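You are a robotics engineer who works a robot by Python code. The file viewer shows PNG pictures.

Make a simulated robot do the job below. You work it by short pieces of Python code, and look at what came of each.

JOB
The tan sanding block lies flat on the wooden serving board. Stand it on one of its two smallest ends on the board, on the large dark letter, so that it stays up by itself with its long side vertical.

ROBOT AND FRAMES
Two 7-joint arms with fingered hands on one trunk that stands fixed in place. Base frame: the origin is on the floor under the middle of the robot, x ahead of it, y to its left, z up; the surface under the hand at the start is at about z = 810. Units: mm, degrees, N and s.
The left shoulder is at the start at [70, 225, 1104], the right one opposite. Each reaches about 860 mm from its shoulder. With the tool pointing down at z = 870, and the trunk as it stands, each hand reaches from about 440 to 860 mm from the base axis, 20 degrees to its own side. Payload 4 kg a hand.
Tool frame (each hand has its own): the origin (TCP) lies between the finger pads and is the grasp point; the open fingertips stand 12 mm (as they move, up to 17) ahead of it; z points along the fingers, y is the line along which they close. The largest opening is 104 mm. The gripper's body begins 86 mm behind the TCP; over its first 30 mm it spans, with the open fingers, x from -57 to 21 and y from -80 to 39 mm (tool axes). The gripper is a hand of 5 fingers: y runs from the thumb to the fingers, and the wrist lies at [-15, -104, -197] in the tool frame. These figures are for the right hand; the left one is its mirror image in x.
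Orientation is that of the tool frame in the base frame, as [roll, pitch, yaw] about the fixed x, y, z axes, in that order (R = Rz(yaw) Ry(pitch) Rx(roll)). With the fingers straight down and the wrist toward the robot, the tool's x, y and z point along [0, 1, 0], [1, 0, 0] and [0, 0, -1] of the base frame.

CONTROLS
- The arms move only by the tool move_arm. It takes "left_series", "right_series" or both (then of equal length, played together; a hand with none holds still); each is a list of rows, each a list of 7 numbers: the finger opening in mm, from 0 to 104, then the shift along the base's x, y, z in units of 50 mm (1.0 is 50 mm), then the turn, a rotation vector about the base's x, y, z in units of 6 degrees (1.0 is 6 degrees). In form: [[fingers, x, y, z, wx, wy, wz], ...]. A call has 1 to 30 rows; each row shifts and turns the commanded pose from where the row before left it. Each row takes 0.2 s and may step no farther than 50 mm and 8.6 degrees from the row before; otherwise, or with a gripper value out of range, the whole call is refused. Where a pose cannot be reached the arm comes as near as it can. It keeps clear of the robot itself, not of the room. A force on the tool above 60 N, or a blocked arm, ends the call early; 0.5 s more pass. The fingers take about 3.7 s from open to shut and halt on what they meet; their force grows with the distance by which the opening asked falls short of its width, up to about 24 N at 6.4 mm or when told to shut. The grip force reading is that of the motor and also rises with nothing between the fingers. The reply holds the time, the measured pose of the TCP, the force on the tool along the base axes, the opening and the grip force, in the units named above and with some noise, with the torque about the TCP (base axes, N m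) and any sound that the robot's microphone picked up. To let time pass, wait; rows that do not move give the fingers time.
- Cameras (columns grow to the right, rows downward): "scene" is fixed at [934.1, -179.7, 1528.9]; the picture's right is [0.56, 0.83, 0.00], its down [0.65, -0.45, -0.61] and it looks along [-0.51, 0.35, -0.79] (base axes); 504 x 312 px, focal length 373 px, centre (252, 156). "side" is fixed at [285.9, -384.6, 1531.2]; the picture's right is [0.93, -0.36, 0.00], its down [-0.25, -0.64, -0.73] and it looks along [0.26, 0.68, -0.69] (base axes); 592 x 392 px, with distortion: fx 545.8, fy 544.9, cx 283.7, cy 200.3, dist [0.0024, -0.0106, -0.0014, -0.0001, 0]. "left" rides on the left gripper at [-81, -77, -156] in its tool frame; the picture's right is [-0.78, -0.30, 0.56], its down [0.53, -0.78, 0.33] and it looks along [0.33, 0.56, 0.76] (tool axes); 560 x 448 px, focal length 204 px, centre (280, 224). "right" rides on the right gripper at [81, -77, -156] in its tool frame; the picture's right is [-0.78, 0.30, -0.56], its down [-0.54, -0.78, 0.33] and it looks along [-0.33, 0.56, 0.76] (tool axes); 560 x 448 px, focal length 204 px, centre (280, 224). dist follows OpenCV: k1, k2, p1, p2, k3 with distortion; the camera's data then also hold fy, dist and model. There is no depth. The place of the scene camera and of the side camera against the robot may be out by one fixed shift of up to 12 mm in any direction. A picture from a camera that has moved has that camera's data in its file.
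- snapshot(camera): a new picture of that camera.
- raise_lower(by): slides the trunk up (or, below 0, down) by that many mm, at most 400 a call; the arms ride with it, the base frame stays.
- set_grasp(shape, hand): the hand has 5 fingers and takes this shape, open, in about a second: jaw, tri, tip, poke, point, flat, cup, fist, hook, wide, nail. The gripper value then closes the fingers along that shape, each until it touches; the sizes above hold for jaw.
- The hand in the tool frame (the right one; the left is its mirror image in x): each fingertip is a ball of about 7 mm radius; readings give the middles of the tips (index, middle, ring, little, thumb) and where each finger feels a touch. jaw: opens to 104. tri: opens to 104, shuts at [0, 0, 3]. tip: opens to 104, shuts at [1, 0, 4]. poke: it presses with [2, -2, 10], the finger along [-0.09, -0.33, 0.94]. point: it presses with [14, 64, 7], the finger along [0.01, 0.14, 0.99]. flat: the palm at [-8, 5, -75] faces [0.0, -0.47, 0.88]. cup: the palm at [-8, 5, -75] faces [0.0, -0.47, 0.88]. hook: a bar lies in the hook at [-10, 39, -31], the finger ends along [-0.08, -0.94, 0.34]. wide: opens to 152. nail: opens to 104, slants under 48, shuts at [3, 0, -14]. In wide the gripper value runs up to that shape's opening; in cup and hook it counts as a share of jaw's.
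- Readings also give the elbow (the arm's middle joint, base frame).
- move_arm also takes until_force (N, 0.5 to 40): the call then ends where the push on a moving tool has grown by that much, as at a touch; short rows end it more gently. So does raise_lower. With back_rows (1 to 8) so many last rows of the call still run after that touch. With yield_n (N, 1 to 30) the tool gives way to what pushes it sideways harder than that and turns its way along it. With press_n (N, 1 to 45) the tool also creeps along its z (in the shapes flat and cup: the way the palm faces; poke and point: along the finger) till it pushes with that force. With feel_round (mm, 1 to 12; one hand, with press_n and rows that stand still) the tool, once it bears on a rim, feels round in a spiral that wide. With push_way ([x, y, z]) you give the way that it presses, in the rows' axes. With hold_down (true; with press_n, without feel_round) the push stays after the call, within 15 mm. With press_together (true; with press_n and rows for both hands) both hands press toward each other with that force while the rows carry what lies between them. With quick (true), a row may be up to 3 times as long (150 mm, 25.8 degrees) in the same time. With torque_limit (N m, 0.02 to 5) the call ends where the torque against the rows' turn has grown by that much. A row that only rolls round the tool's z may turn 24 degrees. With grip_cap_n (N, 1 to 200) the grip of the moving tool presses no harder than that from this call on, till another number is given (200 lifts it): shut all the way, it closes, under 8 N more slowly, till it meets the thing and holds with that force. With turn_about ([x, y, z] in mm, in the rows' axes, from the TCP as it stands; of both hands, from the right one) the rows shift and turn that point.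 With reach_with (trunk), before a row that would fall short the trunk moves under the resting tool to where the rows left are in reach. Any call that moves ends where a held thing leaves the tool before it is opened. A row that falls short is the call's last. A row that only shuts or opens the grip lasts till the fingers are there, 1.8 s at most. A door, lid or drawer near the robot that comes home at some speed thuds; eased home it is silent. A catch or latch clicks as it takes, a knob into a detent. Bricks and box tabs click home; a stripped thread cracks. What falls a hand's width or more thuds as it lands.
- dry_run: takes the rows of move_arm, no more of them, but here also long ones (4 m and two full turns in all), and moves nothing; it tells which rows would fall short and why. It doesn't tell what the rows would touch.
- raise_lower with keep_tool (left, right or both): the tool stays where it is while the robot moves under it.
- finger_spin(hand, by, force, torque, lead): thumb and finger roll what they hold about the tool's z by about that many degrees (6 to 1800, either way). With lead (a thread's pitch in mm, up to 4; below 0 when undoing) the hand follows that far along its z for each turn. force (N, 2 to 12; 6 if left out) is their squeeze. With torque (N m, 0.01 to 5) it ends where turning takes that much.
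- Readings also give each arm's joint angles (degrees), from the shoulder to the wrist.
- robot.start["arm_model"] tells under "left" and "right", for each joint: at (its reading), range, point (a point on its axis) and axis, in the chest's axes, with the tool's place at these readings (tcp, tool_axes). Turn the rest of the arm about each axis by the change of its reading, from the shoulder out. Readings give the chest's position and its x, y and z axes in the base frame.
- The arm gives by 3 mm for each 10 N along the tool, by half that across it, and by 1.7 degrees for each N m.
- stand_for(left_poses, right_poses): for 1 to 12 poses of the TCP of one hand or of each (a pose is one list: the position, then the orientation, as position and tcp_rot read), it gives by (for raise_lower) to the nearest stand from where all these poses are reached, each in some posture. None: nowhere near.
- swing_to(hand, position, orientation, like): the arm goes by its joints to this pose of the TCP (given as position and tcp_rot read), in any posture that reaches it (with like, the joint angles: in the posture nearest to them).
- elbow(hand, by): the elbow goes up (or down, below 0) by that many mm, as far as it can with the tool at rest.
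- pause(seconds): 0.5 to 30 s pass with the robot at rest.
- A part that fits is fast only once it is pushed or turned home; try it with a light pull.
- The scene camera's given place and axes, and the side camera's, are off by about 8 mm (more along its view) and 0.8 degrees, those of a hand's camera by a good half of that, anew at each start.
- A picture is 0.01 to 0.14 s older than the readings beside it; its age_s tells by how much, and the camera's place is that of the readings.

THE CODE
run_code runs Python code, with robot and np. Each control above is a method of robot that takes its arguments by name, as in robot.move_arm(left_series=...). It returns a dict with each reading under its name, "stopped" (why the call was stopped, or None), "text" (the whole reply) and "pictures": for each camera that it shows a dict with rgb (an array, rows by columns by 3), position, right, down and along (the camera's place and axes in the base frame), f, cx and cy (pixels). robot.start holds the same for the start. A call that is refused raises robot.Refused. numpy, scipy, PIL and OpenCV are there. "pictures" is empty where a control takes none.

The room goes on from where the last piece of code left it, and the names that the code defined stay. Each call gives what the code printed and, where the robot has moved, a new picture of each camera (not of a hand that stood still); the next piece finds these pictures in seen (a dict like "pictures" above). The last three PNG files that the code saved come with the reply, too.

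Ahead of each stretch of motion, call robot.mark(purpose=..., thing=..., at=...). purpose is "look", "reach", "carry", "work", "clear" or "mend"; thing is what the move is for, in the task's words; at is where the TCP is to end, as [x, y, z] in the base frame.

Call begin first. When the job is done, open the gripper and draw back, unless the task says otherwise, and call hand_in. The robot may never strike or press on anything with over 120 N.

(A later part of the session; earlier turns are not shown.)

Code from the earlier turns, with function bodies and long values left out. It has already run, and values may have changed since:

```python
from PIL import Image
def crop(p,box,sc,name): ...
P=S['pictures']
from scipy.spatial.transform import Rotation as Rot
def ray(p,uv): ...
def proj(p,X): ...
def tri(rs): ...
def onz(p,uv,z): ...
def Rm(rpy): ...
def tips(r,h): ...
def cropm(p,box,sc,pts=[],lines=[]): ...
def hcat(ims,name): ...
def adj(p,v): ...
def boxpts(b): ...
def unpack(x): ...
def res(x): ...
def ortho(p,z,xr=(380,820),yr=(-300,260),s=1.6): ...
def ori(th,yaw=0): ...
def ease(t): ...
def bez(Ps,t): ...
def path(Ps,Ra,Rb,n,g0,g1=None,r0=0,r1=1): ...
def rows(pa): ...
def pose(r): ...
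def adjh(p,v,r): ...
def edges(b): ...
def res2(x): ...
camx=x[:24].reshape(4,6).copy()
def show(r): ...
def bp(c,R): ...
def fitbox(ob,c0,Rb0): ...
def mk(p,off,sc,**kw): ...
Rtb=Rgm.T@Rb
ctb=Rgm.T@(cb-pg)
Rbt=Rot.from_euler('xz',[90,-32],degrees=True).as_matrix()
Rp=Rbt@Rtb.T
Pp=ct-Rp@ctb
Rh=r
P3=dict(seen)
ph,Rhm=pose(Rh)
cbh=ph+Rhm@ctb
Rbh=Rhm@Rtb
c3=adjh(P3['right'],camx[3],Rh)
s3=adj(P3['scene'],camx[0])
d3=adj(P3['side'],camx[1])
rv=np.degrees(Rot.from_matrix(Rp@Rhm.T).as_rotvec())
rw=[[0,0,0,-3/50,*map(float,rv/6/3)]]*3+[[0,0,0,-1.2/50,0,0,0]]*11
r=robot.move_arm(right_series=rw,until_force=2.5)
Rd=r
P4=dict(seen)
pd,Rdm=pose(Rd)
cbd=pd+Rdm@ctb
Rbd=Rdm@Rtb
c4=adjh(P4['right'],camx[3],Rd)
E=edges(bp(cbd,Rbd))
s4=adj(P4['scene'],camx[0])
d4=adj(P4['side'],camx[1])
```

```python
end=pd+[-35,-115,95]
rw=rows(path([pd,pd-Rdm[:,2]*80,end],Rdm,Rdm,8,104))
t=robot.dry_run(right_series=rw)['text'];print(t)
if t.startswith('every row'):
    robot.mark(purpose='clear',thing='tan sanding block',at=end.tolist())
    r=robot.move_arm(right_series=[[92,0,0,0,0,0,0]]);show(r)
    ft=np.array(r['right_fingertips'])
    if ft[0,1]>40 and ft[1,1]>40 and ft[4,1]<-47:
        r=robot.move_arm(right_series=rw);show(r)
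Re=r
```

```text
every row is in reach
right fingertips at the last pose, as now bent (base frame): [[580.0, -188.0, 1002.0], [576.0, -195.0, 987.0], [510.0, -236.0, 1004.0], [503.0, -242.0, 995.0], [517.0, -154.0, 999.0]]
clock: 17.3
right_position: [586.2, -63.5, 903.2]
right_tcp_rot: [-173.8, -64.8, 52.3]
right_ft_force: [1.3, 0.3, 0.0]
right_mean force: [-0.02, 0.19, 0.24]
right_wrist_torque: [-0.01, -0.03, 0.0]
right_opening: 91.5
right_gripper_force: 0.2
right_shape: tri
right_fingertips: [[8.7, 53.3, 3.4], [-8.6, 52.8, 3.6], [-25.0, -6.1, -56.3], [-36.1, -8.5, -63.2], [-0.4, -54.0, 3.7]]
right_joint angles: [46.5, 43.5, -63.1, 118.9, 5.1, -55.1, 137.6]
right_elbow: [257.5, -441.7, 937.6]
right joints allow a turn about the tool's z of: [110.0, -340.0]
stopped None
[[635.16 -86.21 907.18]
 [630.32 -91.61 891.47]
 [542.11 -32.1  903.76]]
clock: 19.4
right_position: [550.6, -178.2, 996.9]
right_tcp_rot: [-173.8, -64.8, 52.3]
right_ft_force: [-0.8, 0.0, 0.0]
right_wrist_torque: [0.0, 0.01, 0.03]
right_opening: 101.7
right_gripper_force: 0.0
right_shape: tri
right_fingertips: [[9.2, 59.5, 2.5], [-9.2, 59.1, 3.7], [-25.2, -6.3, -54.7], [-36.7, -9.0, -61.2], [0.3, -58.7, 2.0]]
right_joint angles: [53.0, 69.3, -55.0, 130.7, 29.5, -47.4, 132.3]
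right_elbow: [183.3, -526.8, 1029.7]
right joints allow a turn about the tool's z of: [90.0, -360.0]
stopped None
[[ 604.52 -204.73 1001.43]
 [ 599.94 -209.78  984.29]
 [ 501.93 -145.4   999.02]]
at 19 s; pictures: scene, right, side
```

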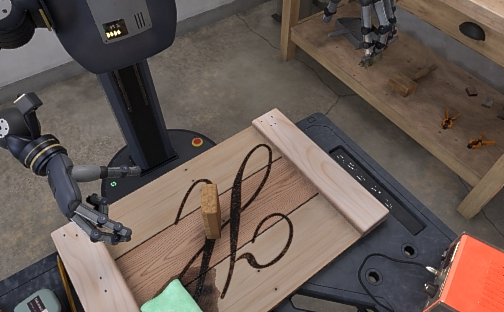

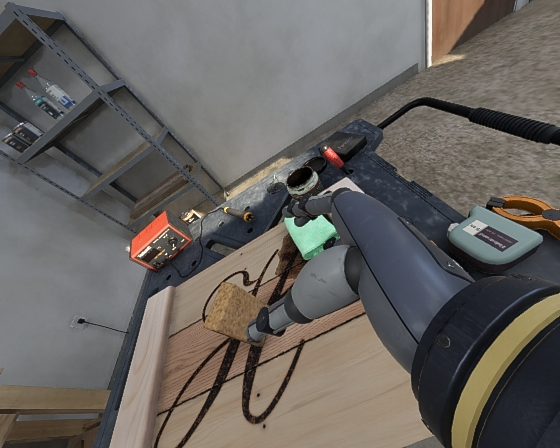

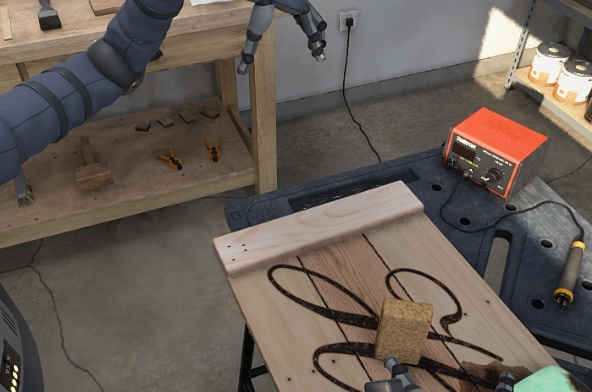

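```python
import time;time.sleep(2)
F={c:robot.snapshot(camera=c)['pictures'][c] for c in ['scene','side','left']}
E=edges(bp(cbd,Rbt))
l=adj(F['left'],camx[2]);u=proj(l,cbd).astype(int)
hcat([cropm(adj(F['scene'],camx[0]),(180,170,250,260),7,[],E),cropm(adj(F['side'],camx[1]),(355,285,455,375),7,[],E)],'a.png')
hcat([Image.fromarray(P['left']['rgb']),Image.fromarray(F['left']['rgb'])],'b.png')
```

```text
at 19 s; pictures: a.png, b.png
```

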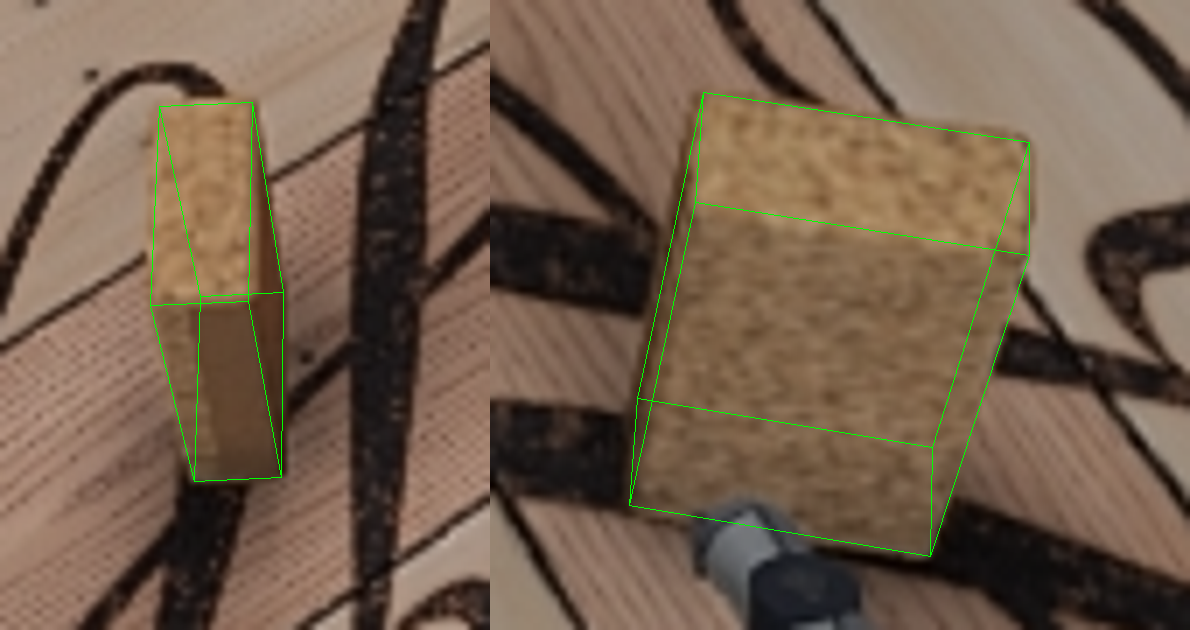

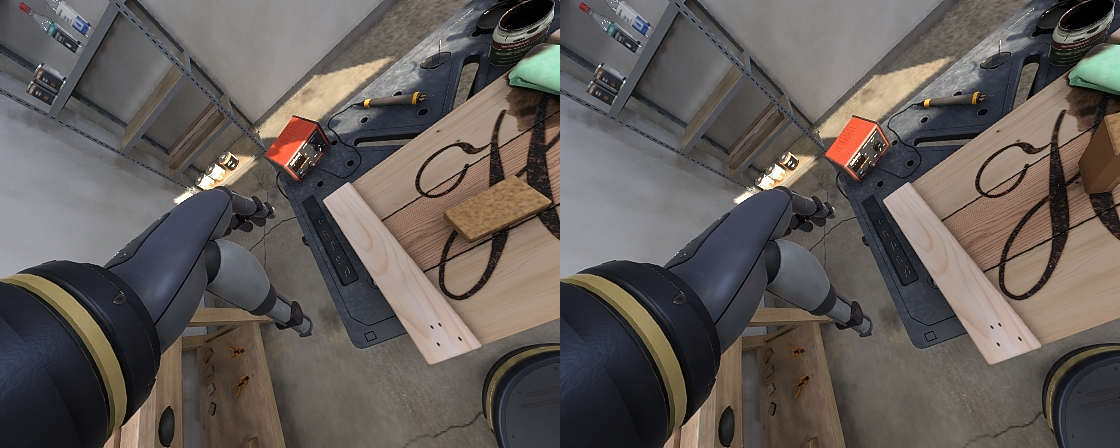

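Request:
hand_in()

```text
Handed in.
```

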